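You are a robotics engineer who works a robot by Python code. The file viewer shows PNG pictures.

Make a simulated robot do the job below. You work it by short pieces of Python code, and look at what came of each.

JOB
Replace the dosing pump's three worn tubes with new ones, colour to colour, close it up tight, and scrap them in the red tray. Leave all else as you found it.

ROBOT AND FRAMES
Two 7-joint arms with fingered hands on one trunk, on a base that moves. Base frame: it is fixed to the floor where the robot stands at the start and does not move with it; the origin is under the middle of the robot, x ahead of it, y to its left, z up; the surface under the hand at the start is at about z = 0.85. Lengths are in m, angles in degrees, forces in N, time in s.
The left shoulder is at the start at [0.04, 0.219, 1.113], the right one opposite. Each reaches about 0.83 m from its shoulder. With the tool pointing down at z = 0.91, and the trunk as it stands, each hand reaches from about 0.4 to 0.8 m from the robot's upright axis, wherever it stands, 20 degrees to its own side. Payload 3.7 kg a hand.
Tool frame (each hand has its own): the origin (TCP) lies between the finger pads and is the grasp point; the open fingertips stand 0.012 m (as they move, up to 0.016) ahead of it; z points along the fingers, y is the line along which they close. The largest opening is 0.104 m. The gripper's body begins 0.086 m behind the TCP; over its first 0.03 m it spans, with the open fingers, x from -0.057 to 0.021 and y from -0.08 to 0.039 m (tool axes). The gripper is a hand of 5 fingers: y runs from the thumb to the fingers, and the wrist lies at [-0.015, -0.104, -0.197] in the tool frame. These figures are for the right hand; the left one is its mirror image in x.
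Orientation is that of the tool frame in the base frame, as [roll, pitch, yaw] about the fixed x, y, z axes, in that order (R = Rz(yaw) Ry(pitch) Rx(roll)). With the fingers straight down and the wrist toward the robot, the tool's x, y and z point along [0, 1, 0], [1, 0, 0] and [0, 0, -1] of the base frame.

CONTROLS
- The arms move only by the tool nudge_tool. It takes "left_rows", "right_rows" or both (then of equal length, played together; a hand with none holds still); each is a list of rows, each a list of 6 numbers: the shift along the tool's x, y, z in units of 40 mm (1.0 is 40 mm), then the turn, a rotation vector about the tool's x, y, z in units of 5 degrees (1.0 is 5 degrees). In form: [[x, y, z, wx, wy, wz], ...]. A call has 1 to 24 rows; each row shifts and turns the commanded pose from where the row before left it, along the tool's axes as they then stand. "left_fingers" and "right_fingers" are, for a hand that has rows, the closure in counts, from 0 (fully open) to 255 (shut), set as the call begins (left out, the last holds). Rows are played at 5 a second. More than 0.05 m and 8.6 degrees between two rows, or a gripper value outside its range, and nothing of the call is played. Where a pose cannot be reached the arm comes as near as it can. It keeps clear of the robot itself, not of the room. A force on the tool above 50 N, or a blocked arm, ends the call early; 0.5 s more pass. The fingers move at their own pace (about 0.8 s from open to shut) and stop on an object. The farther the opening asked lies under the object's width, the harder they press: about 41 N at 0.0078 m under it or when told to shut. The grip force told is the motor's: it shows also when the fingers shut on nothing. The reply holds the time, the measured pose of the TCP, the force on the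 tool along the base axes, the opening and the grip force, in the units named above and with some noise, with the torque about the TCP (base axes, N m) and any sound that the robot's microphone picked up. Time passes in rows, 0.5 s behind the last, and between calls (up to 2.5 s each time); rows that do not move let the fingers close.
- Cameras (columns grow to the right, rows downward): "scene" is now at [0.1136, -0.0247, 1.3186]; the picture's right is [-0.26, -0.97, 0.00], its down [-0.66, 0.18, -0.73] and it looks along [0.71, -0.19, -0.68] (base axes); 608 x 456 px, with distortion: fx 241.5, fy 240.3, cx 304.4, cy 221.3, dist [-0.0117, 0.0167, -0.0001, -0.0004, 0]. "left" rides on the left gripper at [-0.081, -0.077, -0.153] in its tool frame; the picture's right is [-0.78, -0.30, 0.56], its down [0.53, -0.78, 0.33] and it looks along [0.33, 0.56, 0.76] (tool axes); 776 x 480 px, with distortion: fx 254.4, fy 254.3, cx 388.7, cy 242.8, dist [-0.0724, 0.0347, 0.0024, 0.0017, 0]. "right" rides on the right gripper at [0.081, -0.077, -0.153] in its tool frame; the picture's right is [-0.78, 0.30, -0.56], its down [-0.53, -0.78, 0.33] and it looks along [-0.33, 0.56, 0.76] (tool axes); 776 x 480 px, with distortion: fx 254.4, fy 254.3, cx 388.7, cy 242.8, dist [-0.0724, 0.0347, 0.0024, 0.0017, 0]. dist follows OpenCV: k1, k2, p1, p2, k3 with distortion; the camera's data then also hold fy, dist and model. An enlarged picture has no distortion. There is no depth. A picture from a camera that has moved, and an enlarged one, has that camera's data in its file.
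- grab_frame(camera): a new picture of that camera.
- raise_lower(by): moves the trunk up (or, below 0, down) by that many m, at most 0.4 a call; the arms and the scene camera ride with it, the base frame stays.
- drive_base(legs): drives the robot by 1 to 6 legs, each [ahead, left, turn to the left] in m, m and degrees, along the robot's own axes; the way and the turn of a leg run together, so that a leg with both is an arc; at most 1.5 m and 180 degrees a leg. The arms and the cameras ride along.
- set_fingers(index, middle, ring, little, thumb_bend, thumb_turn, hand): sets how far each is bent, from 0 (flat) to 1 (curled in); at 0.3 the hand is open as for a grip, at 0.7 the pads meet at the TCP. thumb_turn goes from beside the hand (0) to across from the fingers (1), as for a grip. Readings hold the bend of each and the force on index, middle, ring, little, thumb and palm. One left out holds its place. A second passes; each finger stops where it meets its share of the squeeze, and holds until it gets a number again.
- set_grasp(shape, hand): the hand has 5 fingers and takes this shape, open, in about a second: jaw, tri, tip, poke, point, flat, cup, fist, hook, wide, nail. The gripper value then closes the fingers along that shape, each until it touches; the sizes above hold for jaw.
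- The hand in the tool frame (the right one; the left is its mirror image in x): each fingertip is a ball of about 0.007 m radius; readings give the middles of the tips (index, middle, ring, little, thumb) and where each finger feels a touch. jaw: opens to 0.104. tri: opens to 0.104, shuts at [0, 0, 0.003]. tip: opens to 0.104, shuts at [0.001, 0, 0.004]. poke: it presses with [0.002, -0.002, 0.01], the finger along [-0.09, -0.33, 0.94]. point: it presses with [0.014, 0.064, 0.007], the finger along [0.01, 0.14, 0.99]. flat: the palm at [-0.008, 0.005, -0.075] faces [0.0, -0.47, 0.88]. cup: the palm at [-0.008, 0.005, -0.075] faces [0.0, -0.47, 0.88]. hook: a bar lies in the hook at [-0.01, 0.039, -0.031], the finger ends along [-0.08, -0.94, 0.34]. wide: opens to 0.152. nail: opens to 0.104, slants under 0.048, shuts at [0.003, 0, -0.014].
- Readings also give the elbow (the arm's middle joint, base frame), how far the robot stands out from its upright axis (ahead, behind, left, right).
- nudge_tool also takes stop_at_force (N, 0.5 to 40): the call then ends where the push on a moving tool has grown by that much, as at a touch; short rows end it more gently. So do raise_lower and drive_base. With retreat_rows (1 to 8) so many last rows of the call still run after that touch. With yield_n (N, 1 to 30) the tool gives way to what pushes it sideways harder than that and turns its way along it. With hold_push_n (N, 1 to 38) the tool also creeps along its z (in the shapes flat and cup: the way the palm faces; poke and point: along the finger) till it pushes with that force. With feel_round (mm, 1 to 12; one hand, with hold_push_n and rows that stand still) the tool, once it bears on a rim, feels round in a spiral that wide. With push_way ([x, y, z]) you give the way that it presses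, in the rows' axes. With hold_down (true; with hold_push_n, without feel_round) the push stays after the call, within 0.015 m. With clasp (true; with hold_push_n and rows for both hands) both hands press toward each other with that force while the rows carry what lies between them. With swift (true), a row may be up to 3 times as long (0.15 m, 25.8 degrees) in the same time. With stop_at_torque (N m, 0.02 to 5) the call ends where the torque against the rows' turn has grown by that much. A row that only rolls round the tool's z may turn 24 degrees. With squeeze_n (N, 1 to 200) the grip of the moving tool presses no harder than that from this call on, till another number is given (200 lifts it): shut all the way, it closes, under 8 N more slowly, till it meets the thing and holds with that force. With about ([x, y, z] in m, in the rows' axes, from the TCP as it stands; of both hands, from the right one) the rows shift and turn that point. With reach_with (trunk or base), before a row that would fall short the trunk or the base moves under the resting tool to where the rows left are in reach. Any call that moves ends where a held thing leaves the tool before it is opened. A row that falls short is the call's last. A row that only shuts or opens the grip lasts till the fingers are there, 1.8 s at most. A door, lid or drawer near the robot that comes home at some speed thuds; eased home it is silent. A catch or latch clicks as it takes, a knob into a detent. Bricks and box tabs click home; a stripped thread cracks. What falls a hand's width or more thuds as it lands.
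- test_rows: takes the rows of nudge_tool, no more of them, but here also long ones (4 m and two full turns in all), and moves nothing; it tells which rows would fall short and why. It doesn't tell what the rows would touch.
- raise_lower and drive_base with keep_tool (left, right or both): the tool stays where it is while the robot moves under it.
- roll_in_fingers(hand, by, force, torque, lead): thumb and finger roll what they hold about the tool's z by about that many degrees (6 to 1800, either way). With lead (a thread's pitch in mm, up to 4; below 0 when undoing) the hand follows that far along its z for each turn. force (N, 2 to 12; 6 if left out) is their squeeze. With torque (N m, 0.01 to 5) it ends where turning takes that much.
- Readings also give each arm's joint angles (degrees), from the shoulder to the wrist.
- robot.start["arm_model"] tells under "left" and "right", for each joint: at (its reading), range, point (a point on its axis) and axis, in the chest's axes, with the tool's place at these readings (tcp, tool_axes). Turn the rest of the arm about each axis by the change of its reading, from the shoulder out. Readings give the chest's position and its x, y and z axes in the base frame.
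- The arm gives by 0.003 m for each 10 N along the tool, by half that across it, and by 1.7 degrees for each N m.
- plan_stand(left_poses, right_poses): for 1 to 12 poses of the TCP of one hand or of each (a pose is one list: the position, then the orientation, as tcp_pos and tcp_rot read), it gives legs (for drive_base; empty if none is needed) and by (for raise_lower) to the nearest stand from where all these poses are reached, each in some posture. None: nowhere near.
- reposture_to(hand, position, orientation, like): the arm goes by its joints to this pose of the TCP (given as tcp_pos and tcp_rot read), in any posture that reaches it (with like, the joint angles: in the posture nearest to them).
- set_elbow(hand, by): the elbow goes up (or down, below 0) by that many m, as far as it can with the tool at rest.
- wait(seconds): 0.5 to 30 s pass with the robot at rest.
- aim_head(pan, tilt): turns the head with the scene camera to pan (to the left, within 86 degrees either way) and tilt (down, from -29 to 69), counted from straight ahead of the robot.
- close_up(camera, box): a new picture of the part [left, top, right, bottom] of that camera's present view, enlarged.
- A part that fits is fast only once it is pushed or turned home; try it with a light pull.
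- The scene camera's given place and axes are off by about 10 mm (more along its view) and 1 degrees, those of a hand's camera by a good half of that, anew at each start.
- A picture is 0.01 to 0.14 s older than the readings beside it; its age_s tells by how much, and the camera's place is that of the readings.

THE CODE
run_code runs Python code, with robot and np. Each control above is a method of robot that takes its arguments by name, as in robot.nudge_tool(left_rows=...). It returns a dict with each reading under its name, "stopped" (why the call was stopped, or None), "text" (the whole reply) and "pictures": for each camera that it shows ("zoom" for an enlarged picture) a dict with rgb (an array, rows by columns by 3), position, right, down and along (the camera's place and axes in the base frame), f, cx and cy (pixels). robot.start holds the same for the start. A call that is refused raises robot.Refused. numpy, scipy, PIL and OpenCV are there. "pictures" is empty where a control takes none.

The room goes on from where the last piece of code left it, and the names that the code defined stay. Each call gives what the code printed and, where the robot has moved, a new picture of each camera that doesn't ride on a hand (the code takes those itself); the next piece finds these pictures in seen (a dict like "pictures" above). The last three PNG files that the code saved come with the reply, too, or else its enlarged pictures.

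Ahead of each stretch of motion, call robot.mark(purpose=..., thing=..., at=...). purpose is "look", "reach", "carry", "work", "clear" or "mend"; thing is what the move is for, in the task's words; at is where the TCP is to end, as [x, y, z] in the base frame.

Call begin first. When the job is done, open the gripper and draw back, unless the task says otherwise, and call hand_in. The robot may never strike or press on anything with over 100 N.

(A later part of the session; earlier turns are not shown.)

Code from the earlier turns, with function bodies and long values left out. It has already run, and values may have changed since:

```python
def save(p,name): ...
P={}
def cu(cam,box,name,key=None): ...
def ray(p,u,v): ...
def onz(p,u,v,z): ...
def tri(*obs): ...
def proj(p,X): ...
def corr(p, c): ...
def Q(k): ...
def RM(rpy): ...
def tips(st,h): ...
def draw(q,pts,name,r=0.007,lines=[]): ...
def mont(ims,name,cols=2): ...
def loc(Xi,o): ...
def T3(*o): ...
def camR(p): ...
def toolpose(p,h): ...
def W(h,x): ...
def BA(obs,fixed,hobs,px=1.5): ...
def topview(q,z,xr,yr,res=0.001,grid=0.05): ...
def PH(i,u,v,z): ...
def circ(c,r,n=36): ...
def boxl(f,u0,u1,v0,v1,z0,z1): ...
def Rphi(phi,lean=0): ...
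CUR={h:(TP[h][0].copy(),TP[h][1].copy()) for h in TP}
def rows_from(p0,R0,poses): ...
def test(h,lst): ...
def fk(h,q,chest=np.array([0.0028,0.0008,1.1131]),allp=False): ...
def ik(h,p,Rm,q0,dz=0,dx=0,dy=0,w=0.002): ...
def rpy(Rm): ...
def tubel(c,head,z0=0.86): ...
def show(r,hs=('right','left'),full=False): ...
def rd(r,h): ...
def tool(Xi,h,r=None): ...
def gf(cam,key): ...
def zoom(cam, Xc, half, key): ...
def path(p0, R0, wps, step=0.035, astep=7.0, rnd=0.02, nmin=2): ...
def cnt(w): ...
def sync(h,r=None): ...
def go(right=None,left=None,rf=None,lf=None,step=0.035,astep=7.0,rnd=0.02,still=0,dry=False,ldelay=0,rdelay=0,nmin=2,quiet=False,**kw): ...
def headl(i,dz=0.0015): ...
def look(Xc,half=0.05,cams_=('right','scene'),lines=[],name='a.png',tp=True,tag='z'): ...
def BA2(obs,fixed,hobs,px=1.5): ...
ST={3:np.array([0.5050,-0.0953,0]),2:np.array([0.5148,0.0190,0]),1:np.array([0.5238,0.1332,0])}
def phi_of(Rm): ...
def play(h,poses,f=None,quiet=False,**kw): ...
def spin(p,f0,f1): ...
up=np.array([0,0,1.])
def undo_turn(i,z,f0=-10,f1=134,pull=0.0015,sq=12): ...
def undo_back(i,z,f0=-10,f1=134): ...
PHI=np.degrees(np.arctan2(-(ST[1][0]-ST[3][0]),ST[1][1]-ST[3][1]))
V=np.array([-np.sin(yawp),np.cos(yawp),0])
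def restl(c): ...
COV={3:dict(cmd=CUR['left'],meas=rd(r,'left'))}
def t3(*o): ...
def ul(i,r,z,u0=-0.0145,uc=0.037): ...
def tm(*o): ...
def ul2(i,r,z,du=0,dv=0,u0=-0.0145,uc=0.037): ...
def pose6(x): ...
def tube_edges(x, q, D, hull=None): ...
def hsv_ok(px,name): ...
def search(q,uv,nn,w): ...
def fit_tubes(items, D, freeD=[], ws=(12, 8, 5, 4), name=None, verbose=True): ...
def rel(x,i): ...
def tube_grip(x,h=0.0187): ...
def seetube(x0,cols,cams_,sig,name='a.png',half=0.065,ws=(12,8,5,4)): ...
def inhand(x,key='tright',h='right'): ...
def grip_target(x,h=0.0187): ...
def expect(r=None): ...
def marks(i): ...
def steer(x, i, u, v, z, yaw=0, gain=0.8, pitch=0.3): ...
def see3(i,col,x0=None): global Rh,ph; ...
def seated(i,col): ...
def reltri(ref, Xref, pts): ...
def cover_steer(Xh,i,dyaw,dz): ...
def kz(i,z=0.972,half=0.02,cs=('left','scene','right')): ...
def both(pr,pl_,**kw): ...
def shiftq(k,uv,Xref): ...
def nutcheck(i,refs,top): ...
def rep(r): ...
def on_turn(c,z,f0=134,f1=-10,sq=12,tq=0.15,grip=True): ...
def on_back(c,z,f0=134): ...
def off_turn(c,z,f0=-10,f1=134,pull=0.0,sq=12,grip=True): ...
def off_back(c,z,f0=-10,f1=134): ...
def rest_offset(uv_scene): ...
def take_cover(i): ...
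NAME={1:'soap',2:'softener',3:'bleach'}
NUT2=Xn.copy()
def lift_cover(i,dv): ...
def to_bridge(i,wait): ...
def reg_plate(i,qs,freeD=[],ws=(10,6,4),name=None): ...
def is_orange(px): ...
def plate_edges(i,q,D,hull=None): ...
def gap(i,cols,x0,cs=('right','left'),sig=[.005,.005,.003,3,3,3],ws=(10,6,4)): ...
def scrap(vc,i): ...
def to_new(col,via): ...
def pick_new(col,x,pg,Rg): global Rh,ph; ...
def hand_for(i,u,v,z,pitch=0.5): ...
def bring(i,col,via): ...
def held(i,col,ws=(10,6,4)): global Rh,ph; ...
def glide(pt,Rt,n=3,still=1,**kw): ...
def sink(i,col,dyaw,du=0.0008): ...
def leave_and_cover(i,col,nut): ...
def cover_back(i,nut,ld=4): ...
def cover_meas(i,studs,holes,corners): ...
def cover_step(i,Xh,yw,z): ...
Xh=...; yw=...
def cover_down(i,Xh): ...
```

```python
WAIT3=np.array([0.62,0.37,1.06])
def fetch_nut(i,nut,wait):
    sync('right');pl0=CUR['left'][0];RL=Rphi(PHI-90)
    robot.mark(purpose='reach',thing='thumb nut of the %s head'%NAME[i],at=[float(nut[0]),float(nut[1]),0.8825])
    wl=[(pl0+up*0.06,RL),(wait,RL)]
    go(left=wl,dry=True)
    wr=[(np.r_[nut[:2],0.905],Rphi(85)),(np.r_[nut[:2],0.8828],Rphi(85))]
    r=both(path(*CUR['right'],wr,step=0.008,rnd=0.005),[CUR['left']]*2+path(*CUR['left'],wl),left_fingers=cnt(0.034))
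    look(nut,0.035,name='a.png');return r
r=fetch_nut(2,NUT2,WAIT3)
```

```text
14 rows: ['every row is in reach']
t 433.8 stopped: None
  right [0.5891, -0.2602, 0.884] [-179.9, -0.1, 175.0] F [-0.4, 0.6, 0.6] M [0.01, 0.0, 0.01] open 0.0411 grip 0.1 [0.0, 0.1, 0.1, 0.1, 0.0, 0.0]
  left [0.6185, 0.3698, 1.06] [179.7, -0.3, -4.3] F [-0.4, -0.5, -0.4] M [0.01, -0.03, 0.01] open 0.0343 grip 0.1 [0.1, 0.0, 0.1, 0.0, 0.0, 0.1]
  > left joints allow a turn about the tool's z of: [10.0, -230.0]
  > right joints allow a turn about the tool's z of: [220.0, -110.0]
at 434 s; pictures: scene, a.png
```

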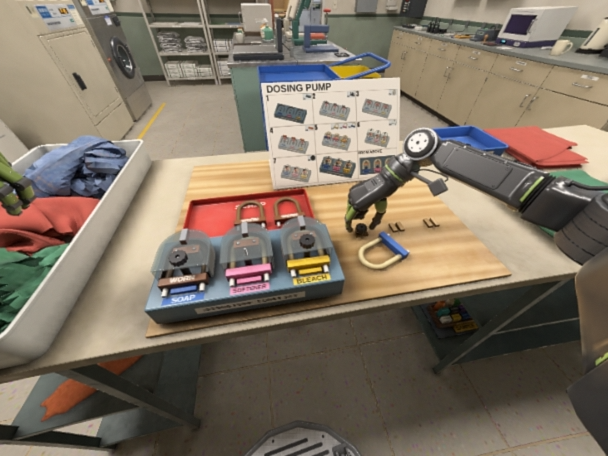

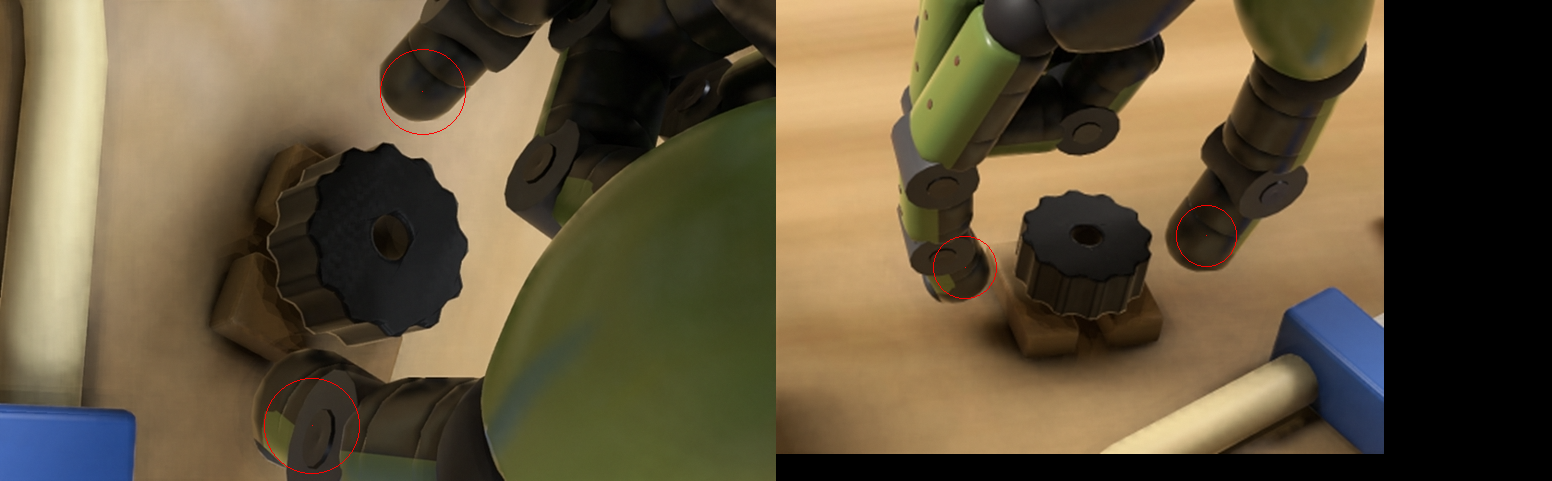

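```python
def nut_to_stud(i,d):
    p0,R0=CUR['right'];p0=p0+d
    r=play('right',[(p0,R0)]*4,255,squeeze_n=12);print(r['right_fingertips'])
    robot.mark(purpose='carry',thing='thumb nut of the %s head'%NAME[i],at=[float(a) for a in PH(i,0,0,0.977)])
    wr=[(p0+up*0.07,R0),(np.array([0.56,-0.195,1.015]),Rphi(100)),(PH(i,0,-0.012,1.018),Rphi(130)),(PH(i,0,0,0.993),Rphi(134))]
    go(right=wr,rnd=0.015,dry=True)
    r=go(right=wr,rnd=0.015,still=1)
    kz(i,0.982,0.025,('right','scene','left'))
nut_to_stud(2,[0.0003,-0.0008,-0.0005])
```

```text
t 435.1 stopped: None
  right [0.5889, -0.2618, 0.8819] [-179.9, -0.1, 175.0] F [-0.8, 0.4, 1.0] M [-0.02, 0.01, -0.03] open 0.0234 grip 11.7 [10.2, 0.0, 0.0, 0.1, 10.1, 0.1]
  > right joints allow a turn about the tool's z of: [220.0, -110.0]
[[-0.0006, 0.0182, 0.0041], [-0.0077, -0.0051, -0.0505], [-0.0241, -0.0065, -0.0592], [-0.0356, -0.0075, -0.0647], [0.0004, -0.0189, 0.0032]]
13 rows: ['every row is in reach']
t 438.9 stopped: None
  right [0.5152, 0.0176, 0.9941] [-179.8, 0.1, -136.1] F [-0.4, 0.7, -0.2] M [0.02, 0.01, 0.03] open 0.0238 grip 12.3 [11.6, 0.0, 0.0, 0.0, 11.5, 0.0]
  > right joints allow a turn about the tool's z of: [250.0, -100.0]
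   err right [ 0.4 -1.4  1.1] [-0.1 -0.2 -0.1]
at 439 s; pictures: scene, a.png
```

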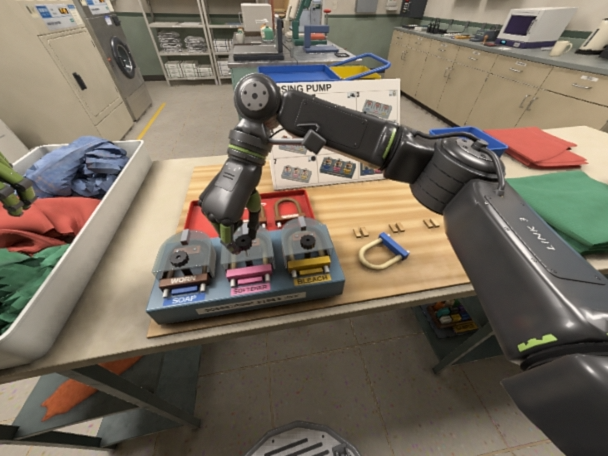

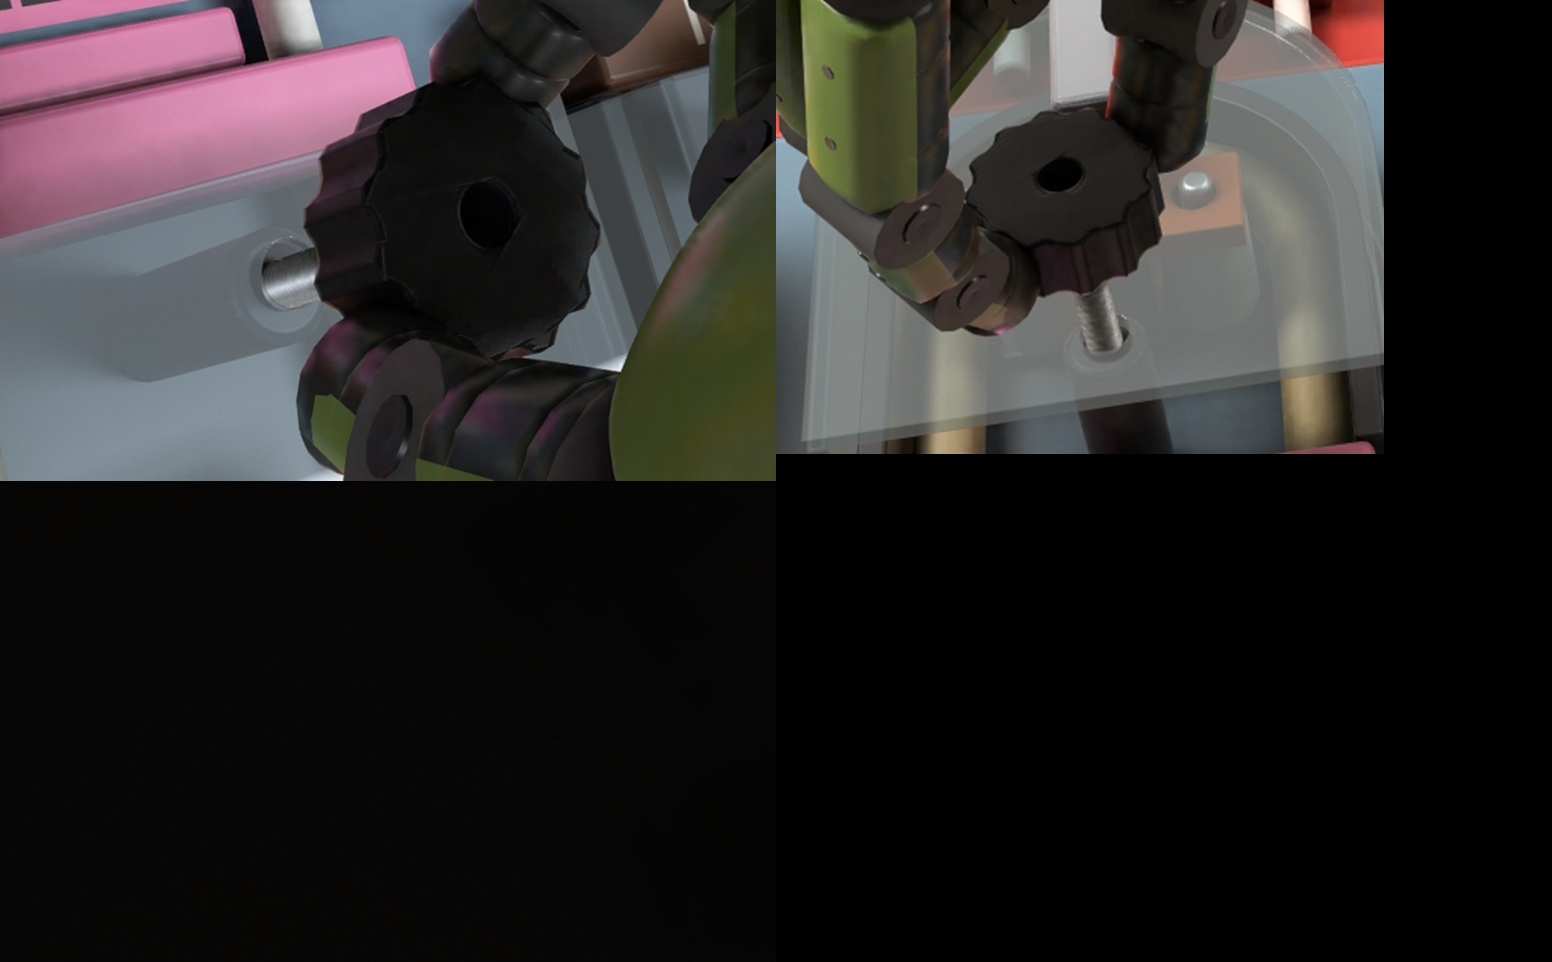

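```python
Xn=nutcheck(2,{'right':((289,281),0.9578),'scene':((328,338),0.9578)},{'right':(491,213),'scene':(285,173)})
print(tool(Xn,'right'))
```

```text
nut top [ -0.3342   0.2611 998.534 ] [0.1, 0.1]
[-0.0007  0.0017 -0.0044]
at 439 s; pictures: a.png
```

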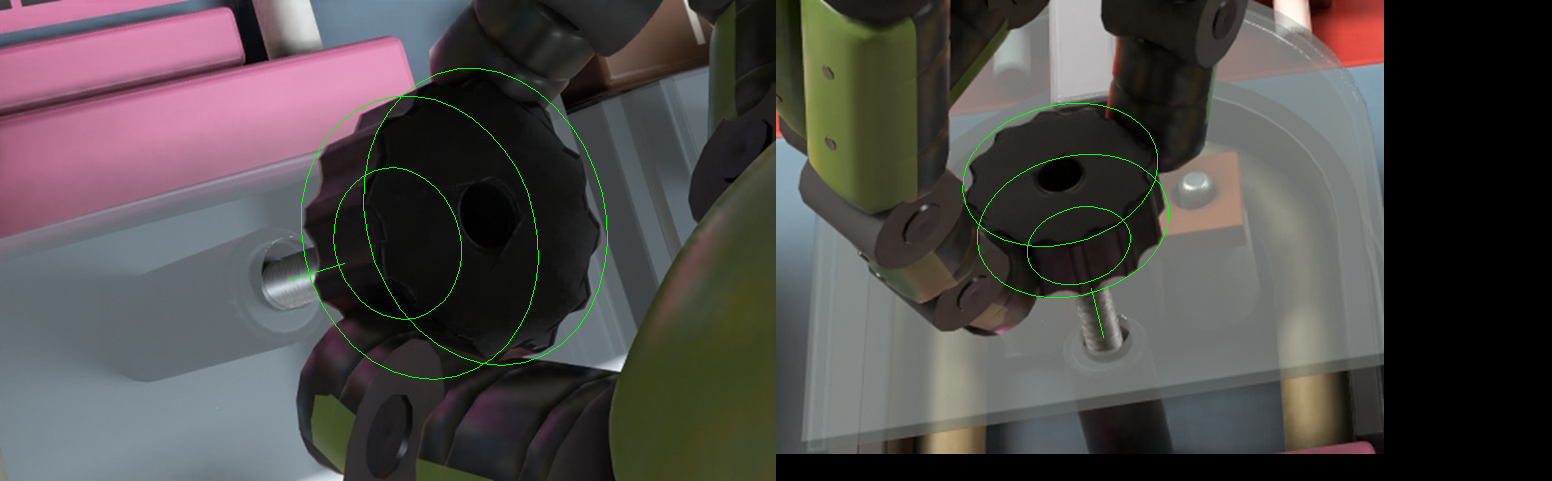

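```python
def nut_down(i,d):
    p0,R0=CUR['right']
    r=play('right',[(p0+d*min(1,z/0.002)-up*z,R0) for z in (0.001,0.004,0.007,0.009,0.011,0.013,0.015,0.017,0.019,0.021,0.023)],stop_at_force=2.5)
    kz(i,0.972,0.025,('right','scene'));return r
r=nut_down(2,-V*0.0005)
```

```text
t 441.2 stopped: stopped in row 9 (right hand): the force on the tool changed by as much as was asked; the commanded pose now lies on the row's line, as far along as the tool got
  right [0.514, 0.0174, 0.9776] [-179.8, 0.1, -136.1] F [0.8, -1.5, 0.6] M [-0.02, 0.01, -0.03] open 0.0233 grip 12.0 [11.6, 0.0, 0.1, 0.0, 12.5, 0.0]
  > right joints allow a turn about the tool's z of: [250.0, -100.0]
  > stopped in row 9 (right hand): the force on the tool changed by as much as was asked; the commanded pose now lies on the row's line, as far along as the tool got
at 441 s; pictures: scene, a.png
```

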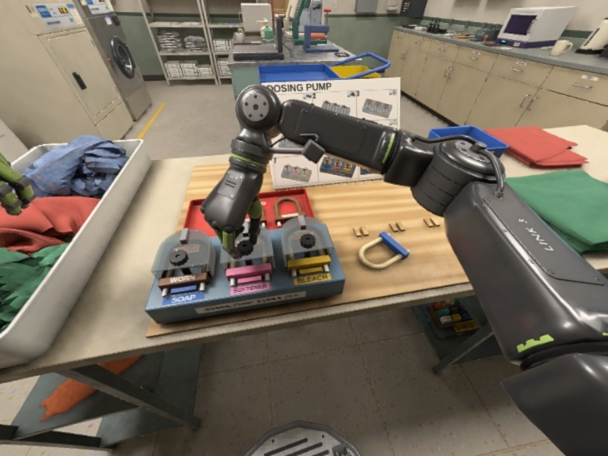

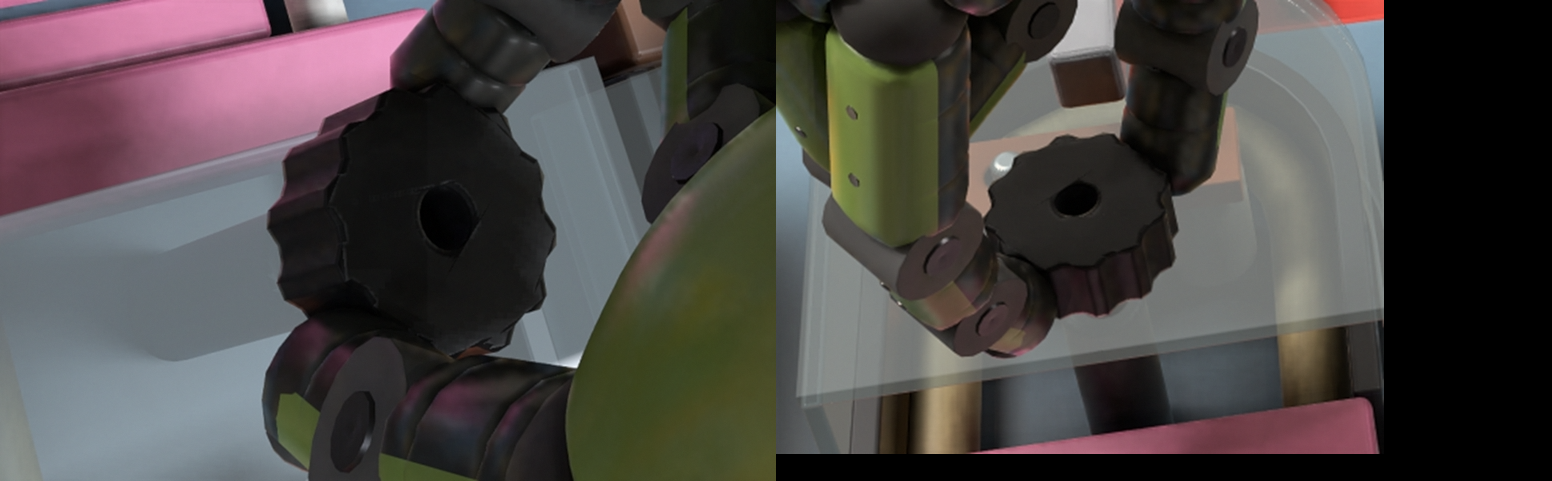

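```python
import inspect
print(CUR['right'][0], phi_of(CUR['right'][1]))
kz(2,0.972,0.025,('right','scene'))
```

```text
[0.514  0.0174 0.9776] 133.89965093290905
at 441 s; pictures: a.png
```

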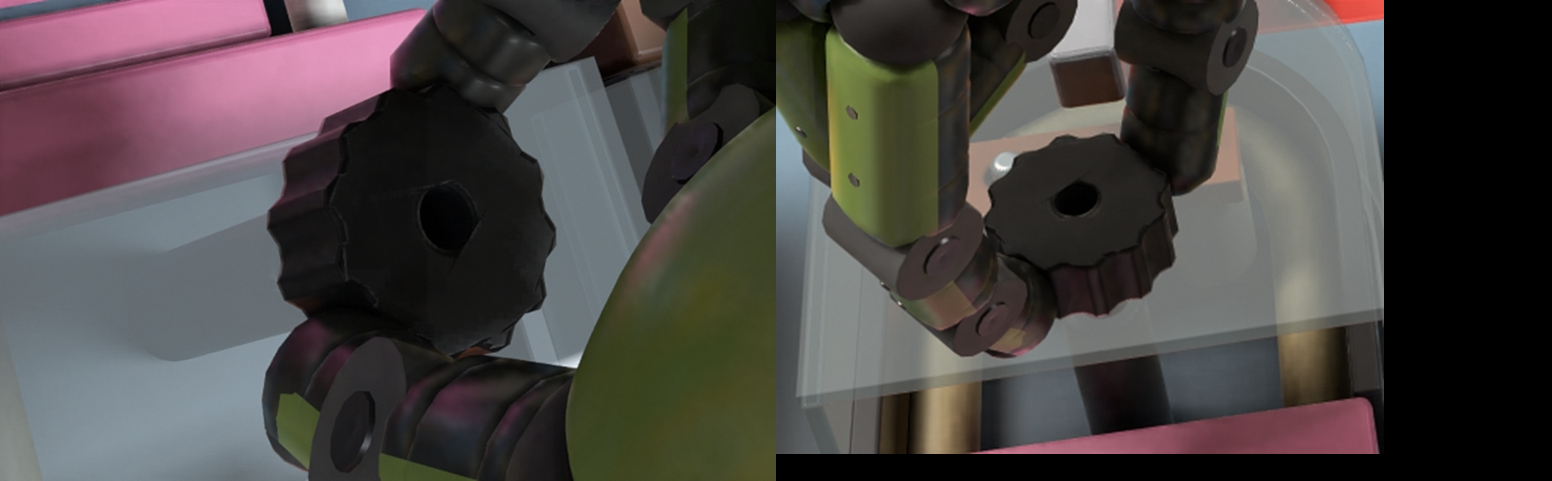

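```python
robot.mark(purpose='work',thing='thumb nut of the softener head',at=[0.5147,0.0178,0.9725])
c2=np.array([0.5147,0.0178]); zt=0.977
r=on_turn(c2,zt-0.0008,grip=False)
ns=1
while ns<3 and not r['stopped']:
    zt-=0.00042; on_back(c2,zt); r=on_turn(c2,zt-0.0006); ns+=1
kz(2,0.972,0.025,('right','scene'))
```

```text
t 443.4 None [0.5155, 0.02, 0.977] -10.0 F [0.5, 3.9, 2.2] M [0.02, 0.01, 0.02] open 0.0236 []
t 449.9 None [0.515, 0.0205, 0.9755] -9.6 F [1.2, -0.8, -0.1] M [-0.02, -0.03, 0.05] open 0.0227 []
t 455.9 None [0.5152, 0.0185, 0.9749] -9.8 F [2.3, -1.1, 1.7] M [0.01, 0.0, 0.01] open 0.0226 []
at 456 s; pictures: scene, a.png
```

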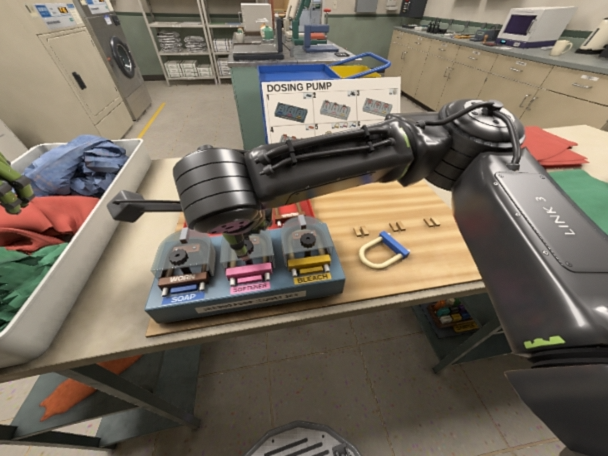

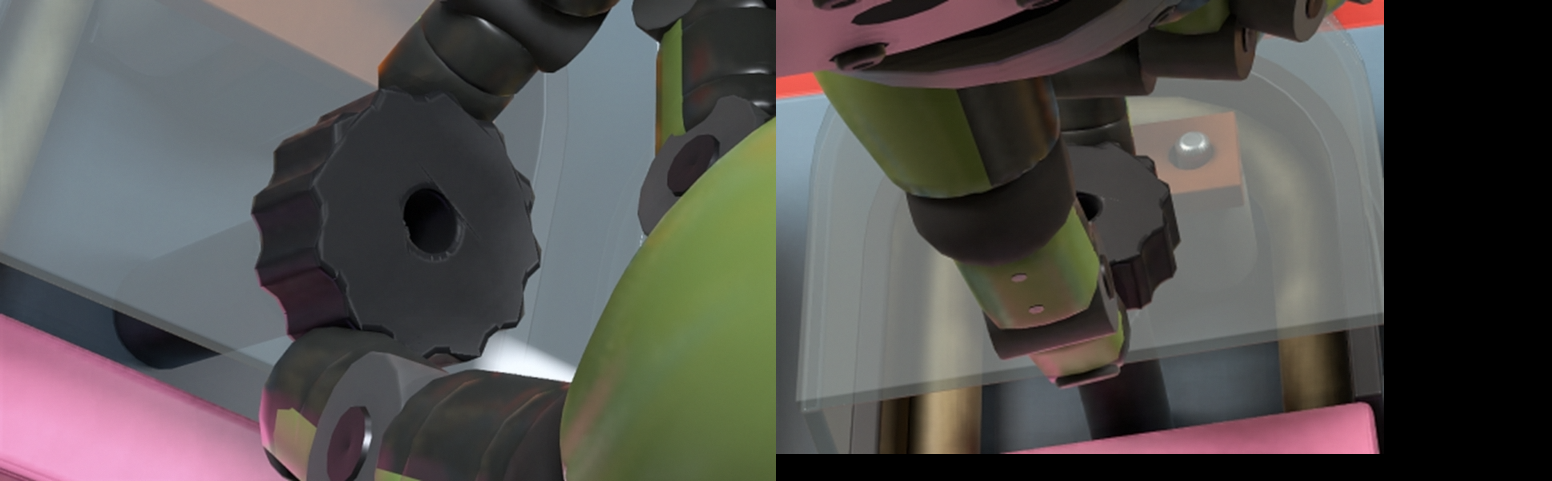

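```python
while ns<13 and not r['stopped']:
    zt-=0.00042; on_back(c2,zt); r=on_turn(c2,zt-0.0006); ns+=1
print(ns,zt)
kz(2,0.972,0.025,('right','scene'))
```

```text
t 462.2 None [0.5166, 0.0184, 0.9738] -9.8 F [0.1, -0.8, 1.6] M [-0.03, 0.01, -0.03] open 0.0219 []
t 468.0 None [0.5149, 0.018, 0.974] -9.9 F [1.8, 1.4, -0.5] M [0.04, -0.04, 0.0] open 0.0227 []
t 474.2 None [0.5143, 0.0185, 0.9744] -9.9 F [2.2, 3.9, 0.0] M [0.02, -0.02, 0.03] open 0.0225 []
t 480.6 None [0.5153, 0.0203, 0.9733] -10.1 F [1.6, 0.3, 0.4] M [-0.02, -0.03, 0.03] open 0.0231 []
t 486.7 None [0.5155, 0.019, 0.9724] -9.8 F [2.6, 1.2, -0.7] M [-0.02, -0.03, 0.0] open 0.0236 []
t 493.3 None [0.5145, 0.0194, 0.9718] -9.7 F [1.0, 1.8, 1.5] M [0.05, -0.01, 0.04] open 0.0231 []
t 499.3 None [0.5162, 0.0204, 0.9716] -9.7 F [2.8, 1.1, 0.2] M [0.01, -0.01, 0.0] open 0.023 []
t 505.4 stopped in row 9 (right hand): the torque grew by the amount asked; the commanded pose is now the measured one [0.5164, 0.0145, 0.9721] 17.3 F [1.4, -5.2, 1.1] M [0.01, 0.0, 0.05] open 0.0241 []
11 0.9728000000000002
at 505 s; pictures: scene, a.png
```

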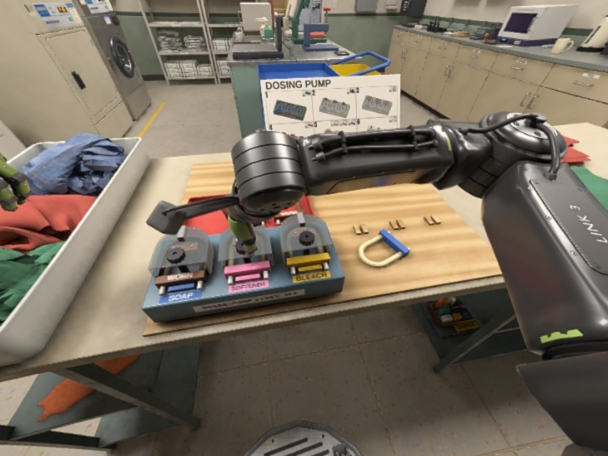

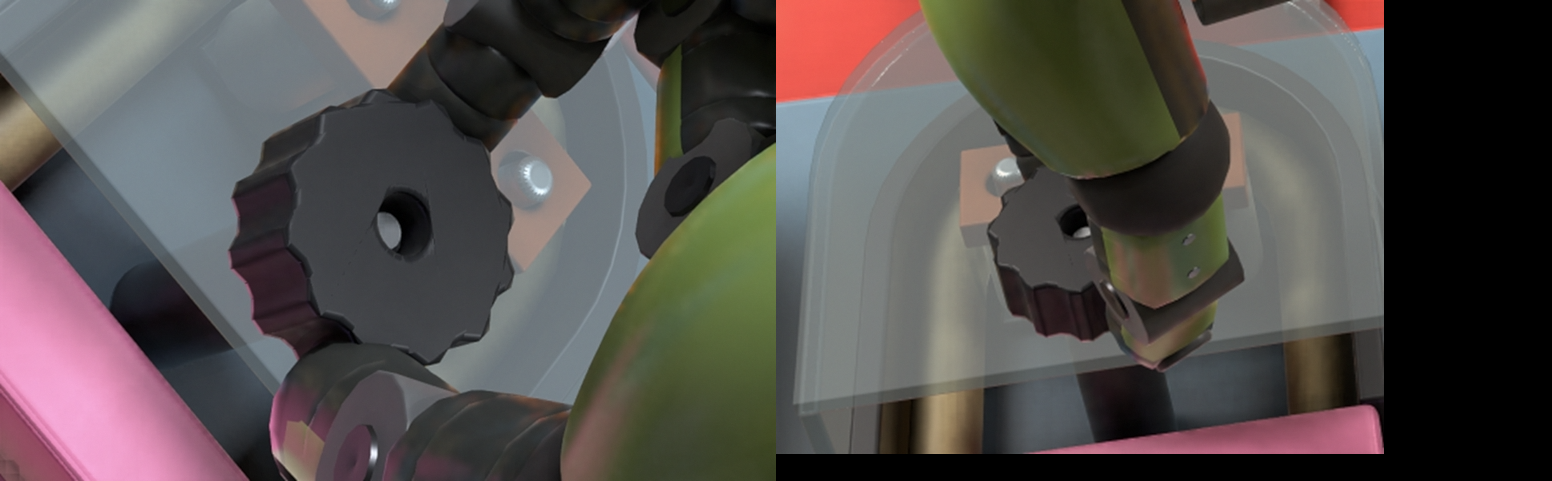

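```python
f=phi_of(CUR['right'][1]);p=np.array([0.5155,0.0172,0.9722])
ps=[(p,Rphi(f-3*k)) for k in range(1,9)];ps+= [ps[-1]]*2
r=play('right',ps,255,quiet=True,squeeze_n=25,stop_at_torque=0.3);rep(r)
kz(2,0.972,0.025,('right','scene'))
```

```text
t 508.7 None [0.5153, 0.0171, 0.9715] -6.4 F [3.35, -10.31, -0.05] M [0.04, -0.04, 0.3] open 0.0201 []
at 509 s; pictures: scene, a.png
```

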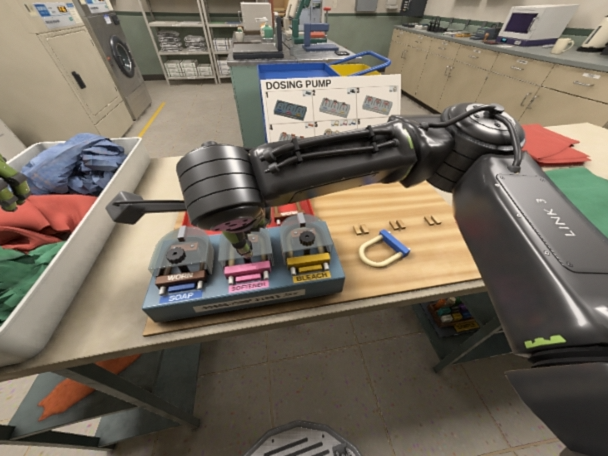

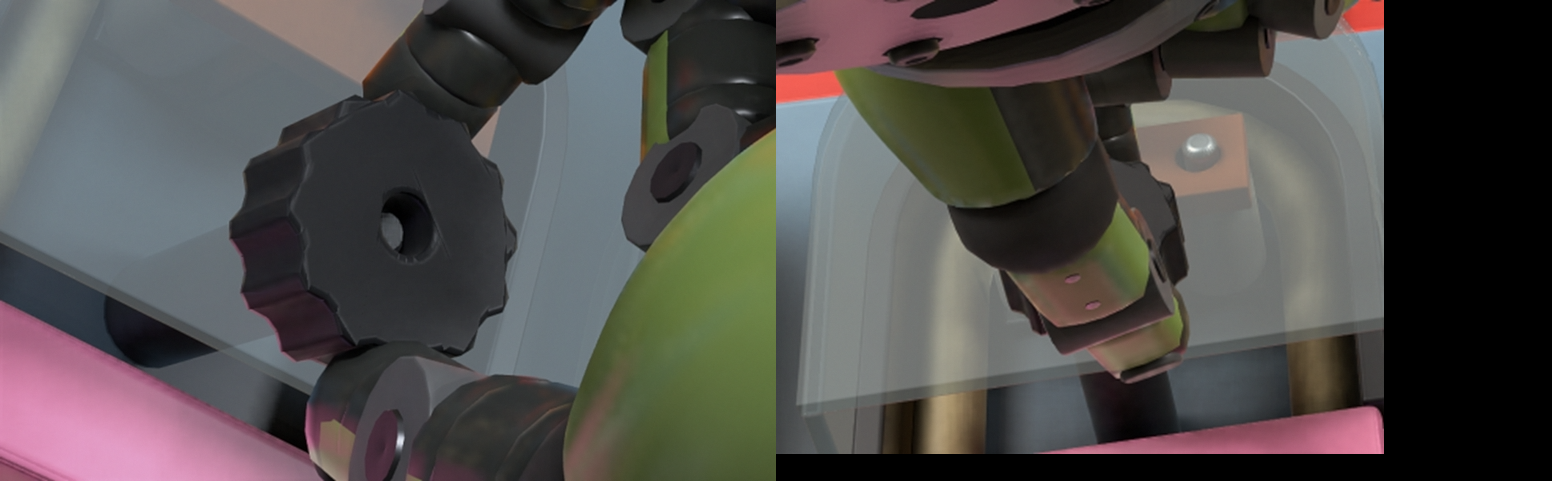

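```python
ps=[(p,Rphi(-9)),(p,Rphi(-11)),(p,Rphi(-11)),(p,Rphi(-11))]
r=play('right',ps,255,quiet=True,squeeze_n=25,stop_at_torque=0.08);rep(r)
print(r['text'])
p0,R0=CUR['right']
wr=[(p0+up*0.03,Rphi(-10)),(PH(1,0,0,0.9725+0.03),Rphi(-10)),(PH(1,0,0,0.9725+0.012),Rphi(-10))]
pl=go(right=wr,dry=True,rdelay=2,rnd=0.012)
```

```text
t 509.7 None [0.5151, 0.0171, 0.9715] -10.7 F [2.77, -10.77, 0.22] M [-0.02, -0.07, 0.36] open 0.0201 []
clock: 509.7
left_tcp_pos: [0.6192, 0.3705, 1.0595]
left_tcp_rot: [179.7, -0.2, -4.3]
left_contact_force: [-0.2, 0.4, -0.8]
left_mean force: [-0.21, -0.16, 0.1]
left_moment: [-0.03, 0.03, 0.02]
left_opening: 0.0343
left_grasp_force: 0.1
left_shape: tri
left_bend: [0.57, 0.57, 0.95, 0.96, 0.57, 1.0]
left_finger forces: [0.0, 0.1, 0.0, 0.0, 0.0, 0.0]
left_fingertips: [[-0.0093, 0.0237, 0.0041], [0.0091, 0.0242, 0.0044], [0.0252, -0.0075, -0.0557], [0.0361, -0.0078, -0.0615], [-0.0006, -0.025, 0.0032]]
left_joint angles: [94.6, 42.0, -56.6, 44.1, 106.1, -115.3, -78.5]
left_elbow: [0.3761, 0.4436, 1.1329]
right_tcp_pos: [0.5151, 0.0171, 0.9715]
right_tcp_rot: [180.0, 0.3, 79.3]
right_contact_force: [2.3, -11.0, -0.1]
right_mean force: [2.77, -10.77, 0.22]
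right_moment: [-0.02, -0.07, 0.36]
right_opening: 0.0201
right_grasp_force: 25.1
right_shape: tip
right_bend: [0.62, 1.0, 1.0, 1.0, 0.62, 1.0]
right_finger forces: [25.1, 0.1, 0.1, 0.0, 28.5, 0.0]
right_fingertips: [[0.0009, 0.0176, 0.0039], [-0.0082, -0.0017, -0.059], [-0.0248, -0.0042, -0.0649], [-0.0367, -0.0065, -0.0712], [-0.0051, -0.0172, 0.0024]]
right_touch: [[0.0014, 0.0131, 0.0039], -, -, -, [-0.0028, -0.0141, 0.0027]]
right_joint angles: [103.2, 17.1, -89.2, 115.5, 68.0, -100.5, 105.8]
right_elbow: [0.4293, -0.2686, 1.1701]
right joints allow a turn about the tool's z of: [110.0, -250.0]
trunk travel left (down, up): [-0.341, 0.131]
robot x, y, heading: [0.0908, 0.0253, 0.1]
stands out: [0.598, 0.379, 0.509, 0.348]
chest position: [0.0918, 0.0237, 1.1015]
chest axes: [[1.0, -0.0002, -0.003], [0.0002, 1.0, 0.0008], [0.003, -0.0008, 1.0]]
head pan, tilt: [-15.0, 43.0]
9 rows: ['every row is in reach']
at 510 s; pictures: scene
```

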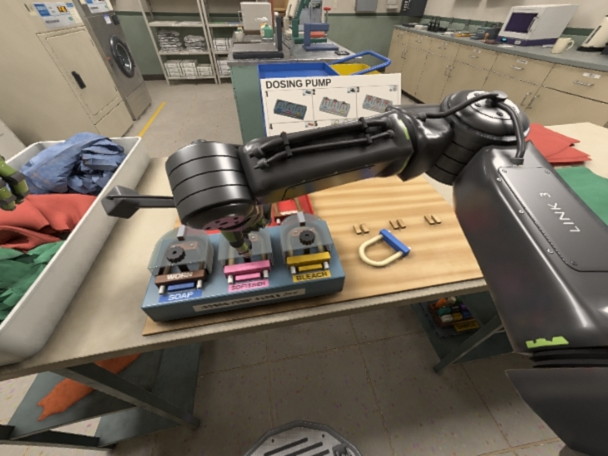

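```python
pp=PH(1,0,0,0.9725)
ps=pl['right']+[(pp,Rphi(-10))]+spin(pp,-10,134)
print([l for l in robot.test_rows(right_rows=rows_from(*CUR['right'],ps))['text'].split('\n') if 'fingertips' not in l])
robot.mark(purpose='reach',thing='thumb nut of the soap head',at=[float(a) for a in pp])
r=go(right=wr,rdelay=2,rf=cnt(0.038),rnd=0.012,still=1)
look(PH(1,0,0,0.972),0.035,('right','scene','left'),lines=[circ(PH(1,0,0,0.976),0.0147)])
```

```text
['every row is in reach']
t 513.2 stopped: None
  right [0.5213, 0.138, 0.9842] [-179.9, 0.2, 80.2] F [0.0, 0.9, 0.1] M [0.0, 0.0, -0.04] open 0.0382 grip 0.0 [0.0, 0.1, 0.1, 0.1, 0.0, 0.0]
  > right joints allow a turn about the tool's z of: [50.0, -180.0]
   err right [-2.5  4.8 -0.3] [-0.2  0.1  0.2]
at 513 s; pictures: scene, a.png
```

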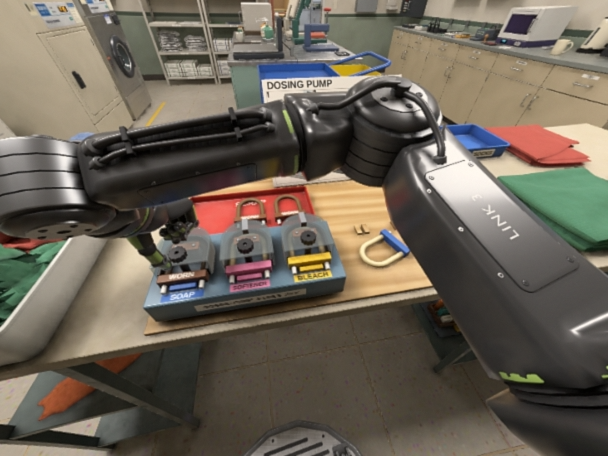

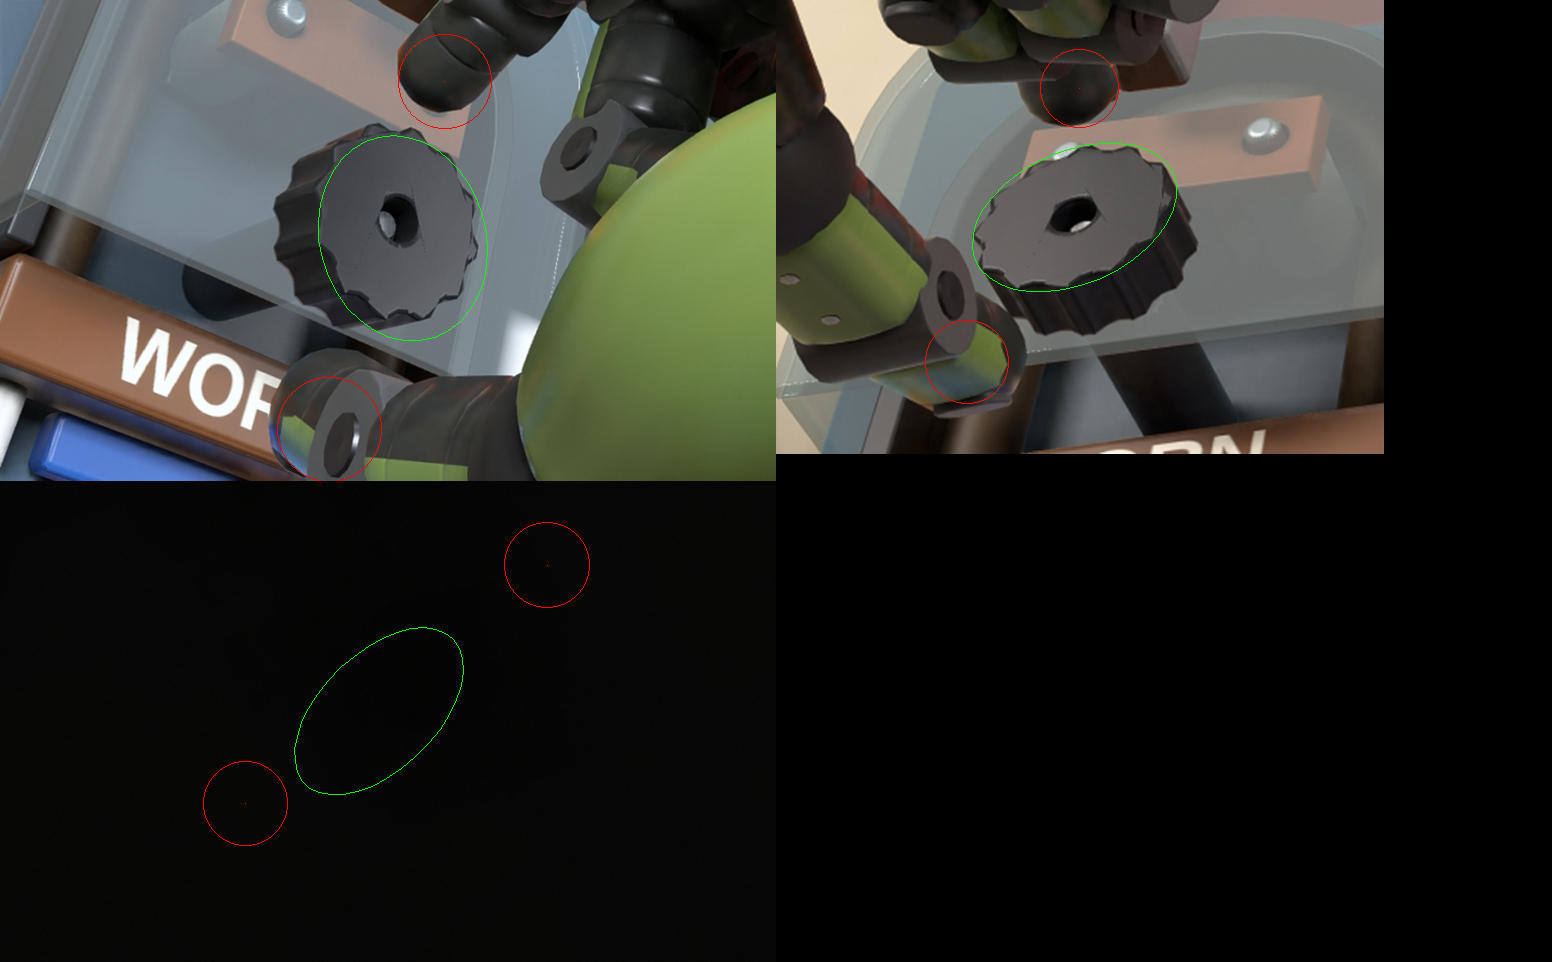

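```python
Xn,e=tri((Q('zright'),400,220),(Q('zscene'),298,215));print(Xn,e, onz(Q('zright'),400,220,0.976), onz(Q('zscene'),298,215,0.976))
sync('right');print(CUR['right'][0])
c1=np.array([0.5243,0.1332])
r=go(right=[(np.r_[c1,0.9725],Rphi(-10))],step=0.006,still=1,stop_at_force=4)
look(PH(1,0,0,0.972),0.035,('right','scene'),lines=[circ(PH(1,0,0,0.976),0.0147)])
```

```text
[0.526  0.134  0.9745] [0.4, 0.4] [0.5257 0.1347 0.976 ] [0.524  0.1334 0.976 ]
[0.5213 0.138  0.9842]
t 514.3 stopped: None
  right [0.5246, 0.1348, 0.9731] [-179.8, 0.1, 80.2] F [0.8, 0.0, 0.8] M [-0.01, 0.0, 0.0] open 0.0382 grip 0.0 [0.0, 0.1, 0.0, 0.0, 0.0, 0.0]
  > right joints allow a turn about the tool's z of: [60.0, -180.0]
   err right [0.3 1.6 0.6] [-0.1  0.2  0.2]
at 514 s; pictures: scene, a.png
```

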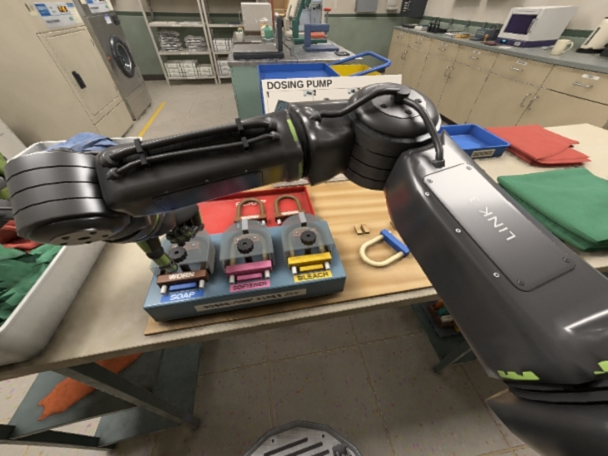

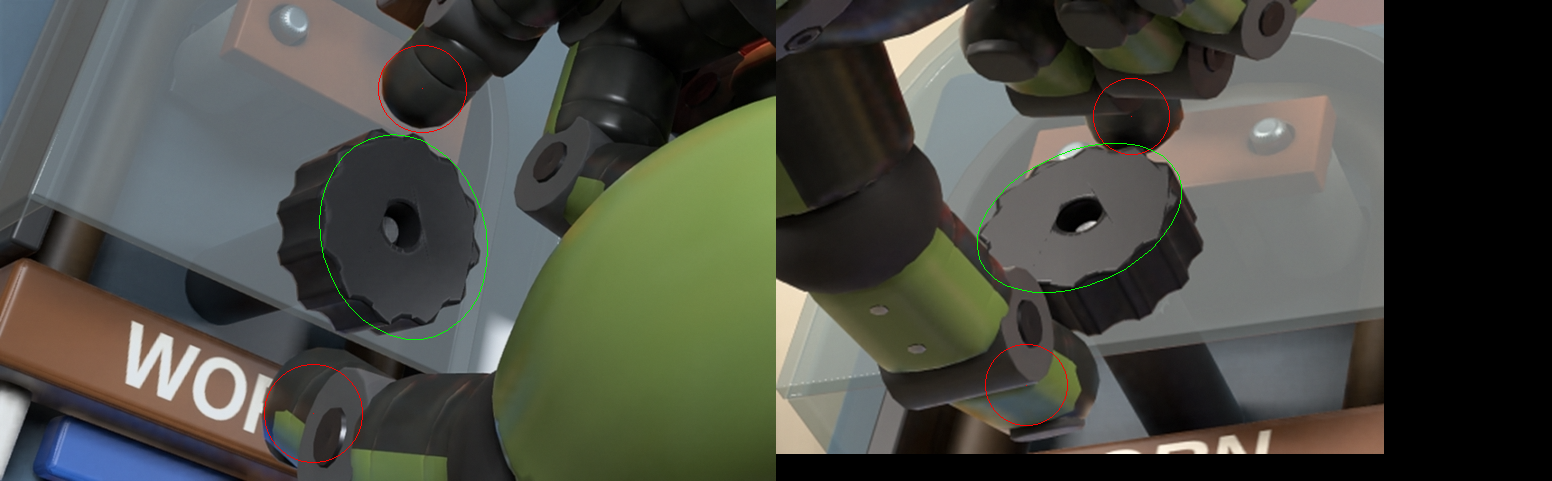

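```python
robot.mark(purpose='work',thing='thumb nut of the soap head',at=[0.5245,0.1335,0.977])
c1=np.array([0.5246,0.1332]);zt=0.9725;p=np.r_[c1,zt]
r=play('right',[(p,Rphi(-10))]*3+[(p,Rphi(a)) for a in (-5,3,15,30)],255,quiet=True,squeeze_n=25);rep(r)
r=play('right',spin(p,30,134),255,quiet=True,squeeze_n=12);rep(r)
ns=1
while ns<3 and not r['stopped']:
    zt+=0.00042; off_back(c1,zt); r=off_turn(c1,zt); ns+=1
kz(1,0.972,0.025,('right','scene'))
```

```text
t 517.0 None [0.5244, 0.1348, 0.973] 30.2 F [-2.9, -2.4, 0.2] M [-0.02, 0.01, -0.02] open 0.0204 []
t 518.7 None [0.5252, 0.1349, 0.9741] 134.0 F [-1.7, -1.2, -0.2] M [-0.03, -0.01, -0.06] open 0.0217 []
t 524.7 None [0.5248, 0.1342, 0.9734] 133.9 F [-1.1, -1.7, 0.0] M [-0.01, 0.02, -0.01] open 0.0238 []
t 531.1 None [0.5253, 0.1354, 0.9732] 133.9 F [-1.8, -0.9, 0.4] M [-0.04, -0.01, -0.04] open 0.0217 []
at 531 s; pictures: scene, a.png
```

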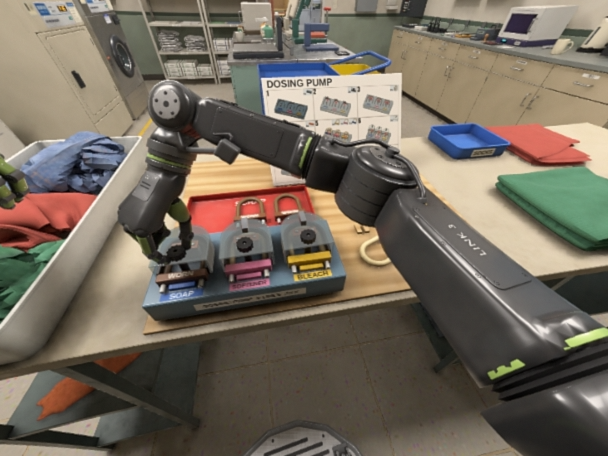

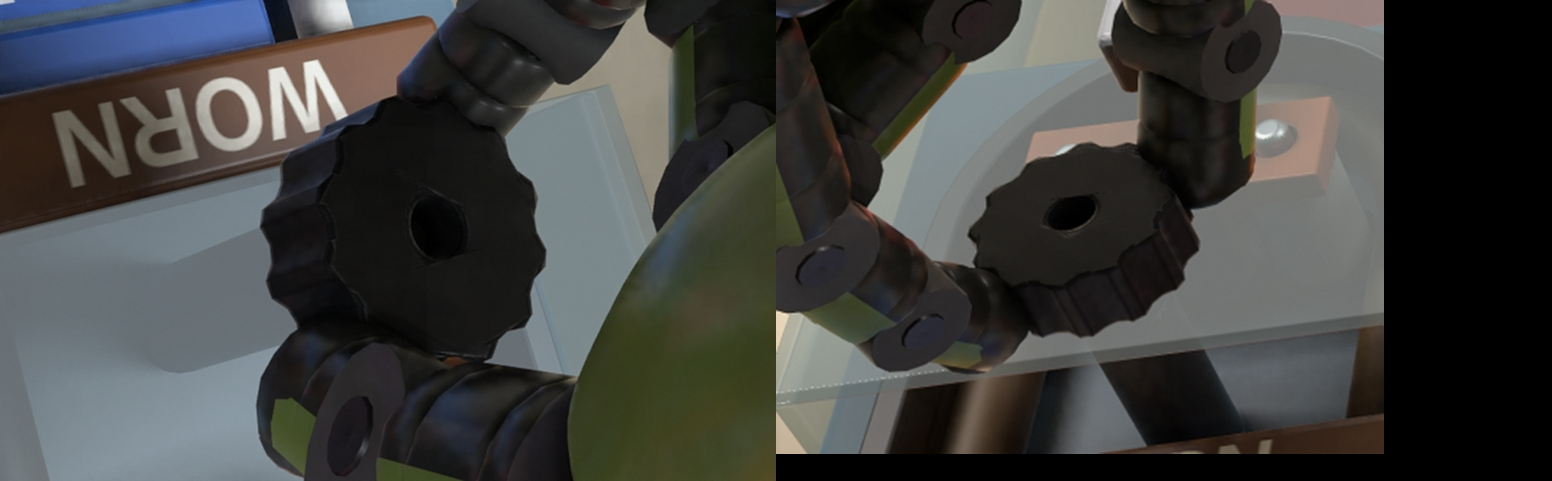

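```python
while ns<9 and not r['stopped']:
    zt+=0.00042; off_back(c1,zt); r=off_turn(c1,zt); ns+=1
while ns<12 and not r['stopped']:
    zt+=0.00042; off_back(c1,zt); r=off_turn(c1,zt,pull=0.0022); ns+=1
    if r['right_mean force'][2]>-0.8: break
print(ns,zt)
kz(1,0.975,0.025,('right','scene'))
```

```text
t 537.4 None [0.5257, 0.1345, 0.9748] 133.8 F [-1.6, 0.2, 0.5] M [-0.01, 0.01, -0.04] open 0.0232 []
t 543.3 None [0.5244, 0.1341, 0.9759] 133.9 F [-2.9, 0.2, -0.2] M [-0.02, -0.01, -0.05] open 0.024 []
t 549.8 None [0.5252, 0.1341, 0.9747] 133.9 F [0.7, 1.1, -0.3] M [0.01, 0.03, 0.0] open 0.0235 []
t 556.0 None [0.5252, 0.1333, 0.9741] 134.0 F [-4.6, -0.1, -0.3] M [0.04, 0.04, -0.05] open 0.0235 []
t 562.5 None [0.5232, 0.1337, 0.9752] 134.0 F [-3.2, -2.0, 0.2] M [0.0, 0.02, 0.01] open 0.0238 []
t 568.3 None [0.5246, 0.1338, 0.9758] 134.0 F [-1.0, -1.3, 0.8] M [-0.04, 0.0, -0.03] open 0.0214 []
t 574.5 None [0.5251, 0.134, 0.9768] 133.9 F [-3.18, 0.14, -1.71] M [0.01, 0.04, -0.02] open 0.0231 []
t 580.4 None [0.5247, 0.134, 0.9792] 134.0 F [-3.07, -1.82, 0.75] M [-0.03, -0.01, 0.01] open 0.0225 []
11 0.9766999999999998
at 580 s; pictures: scene, a.png
```

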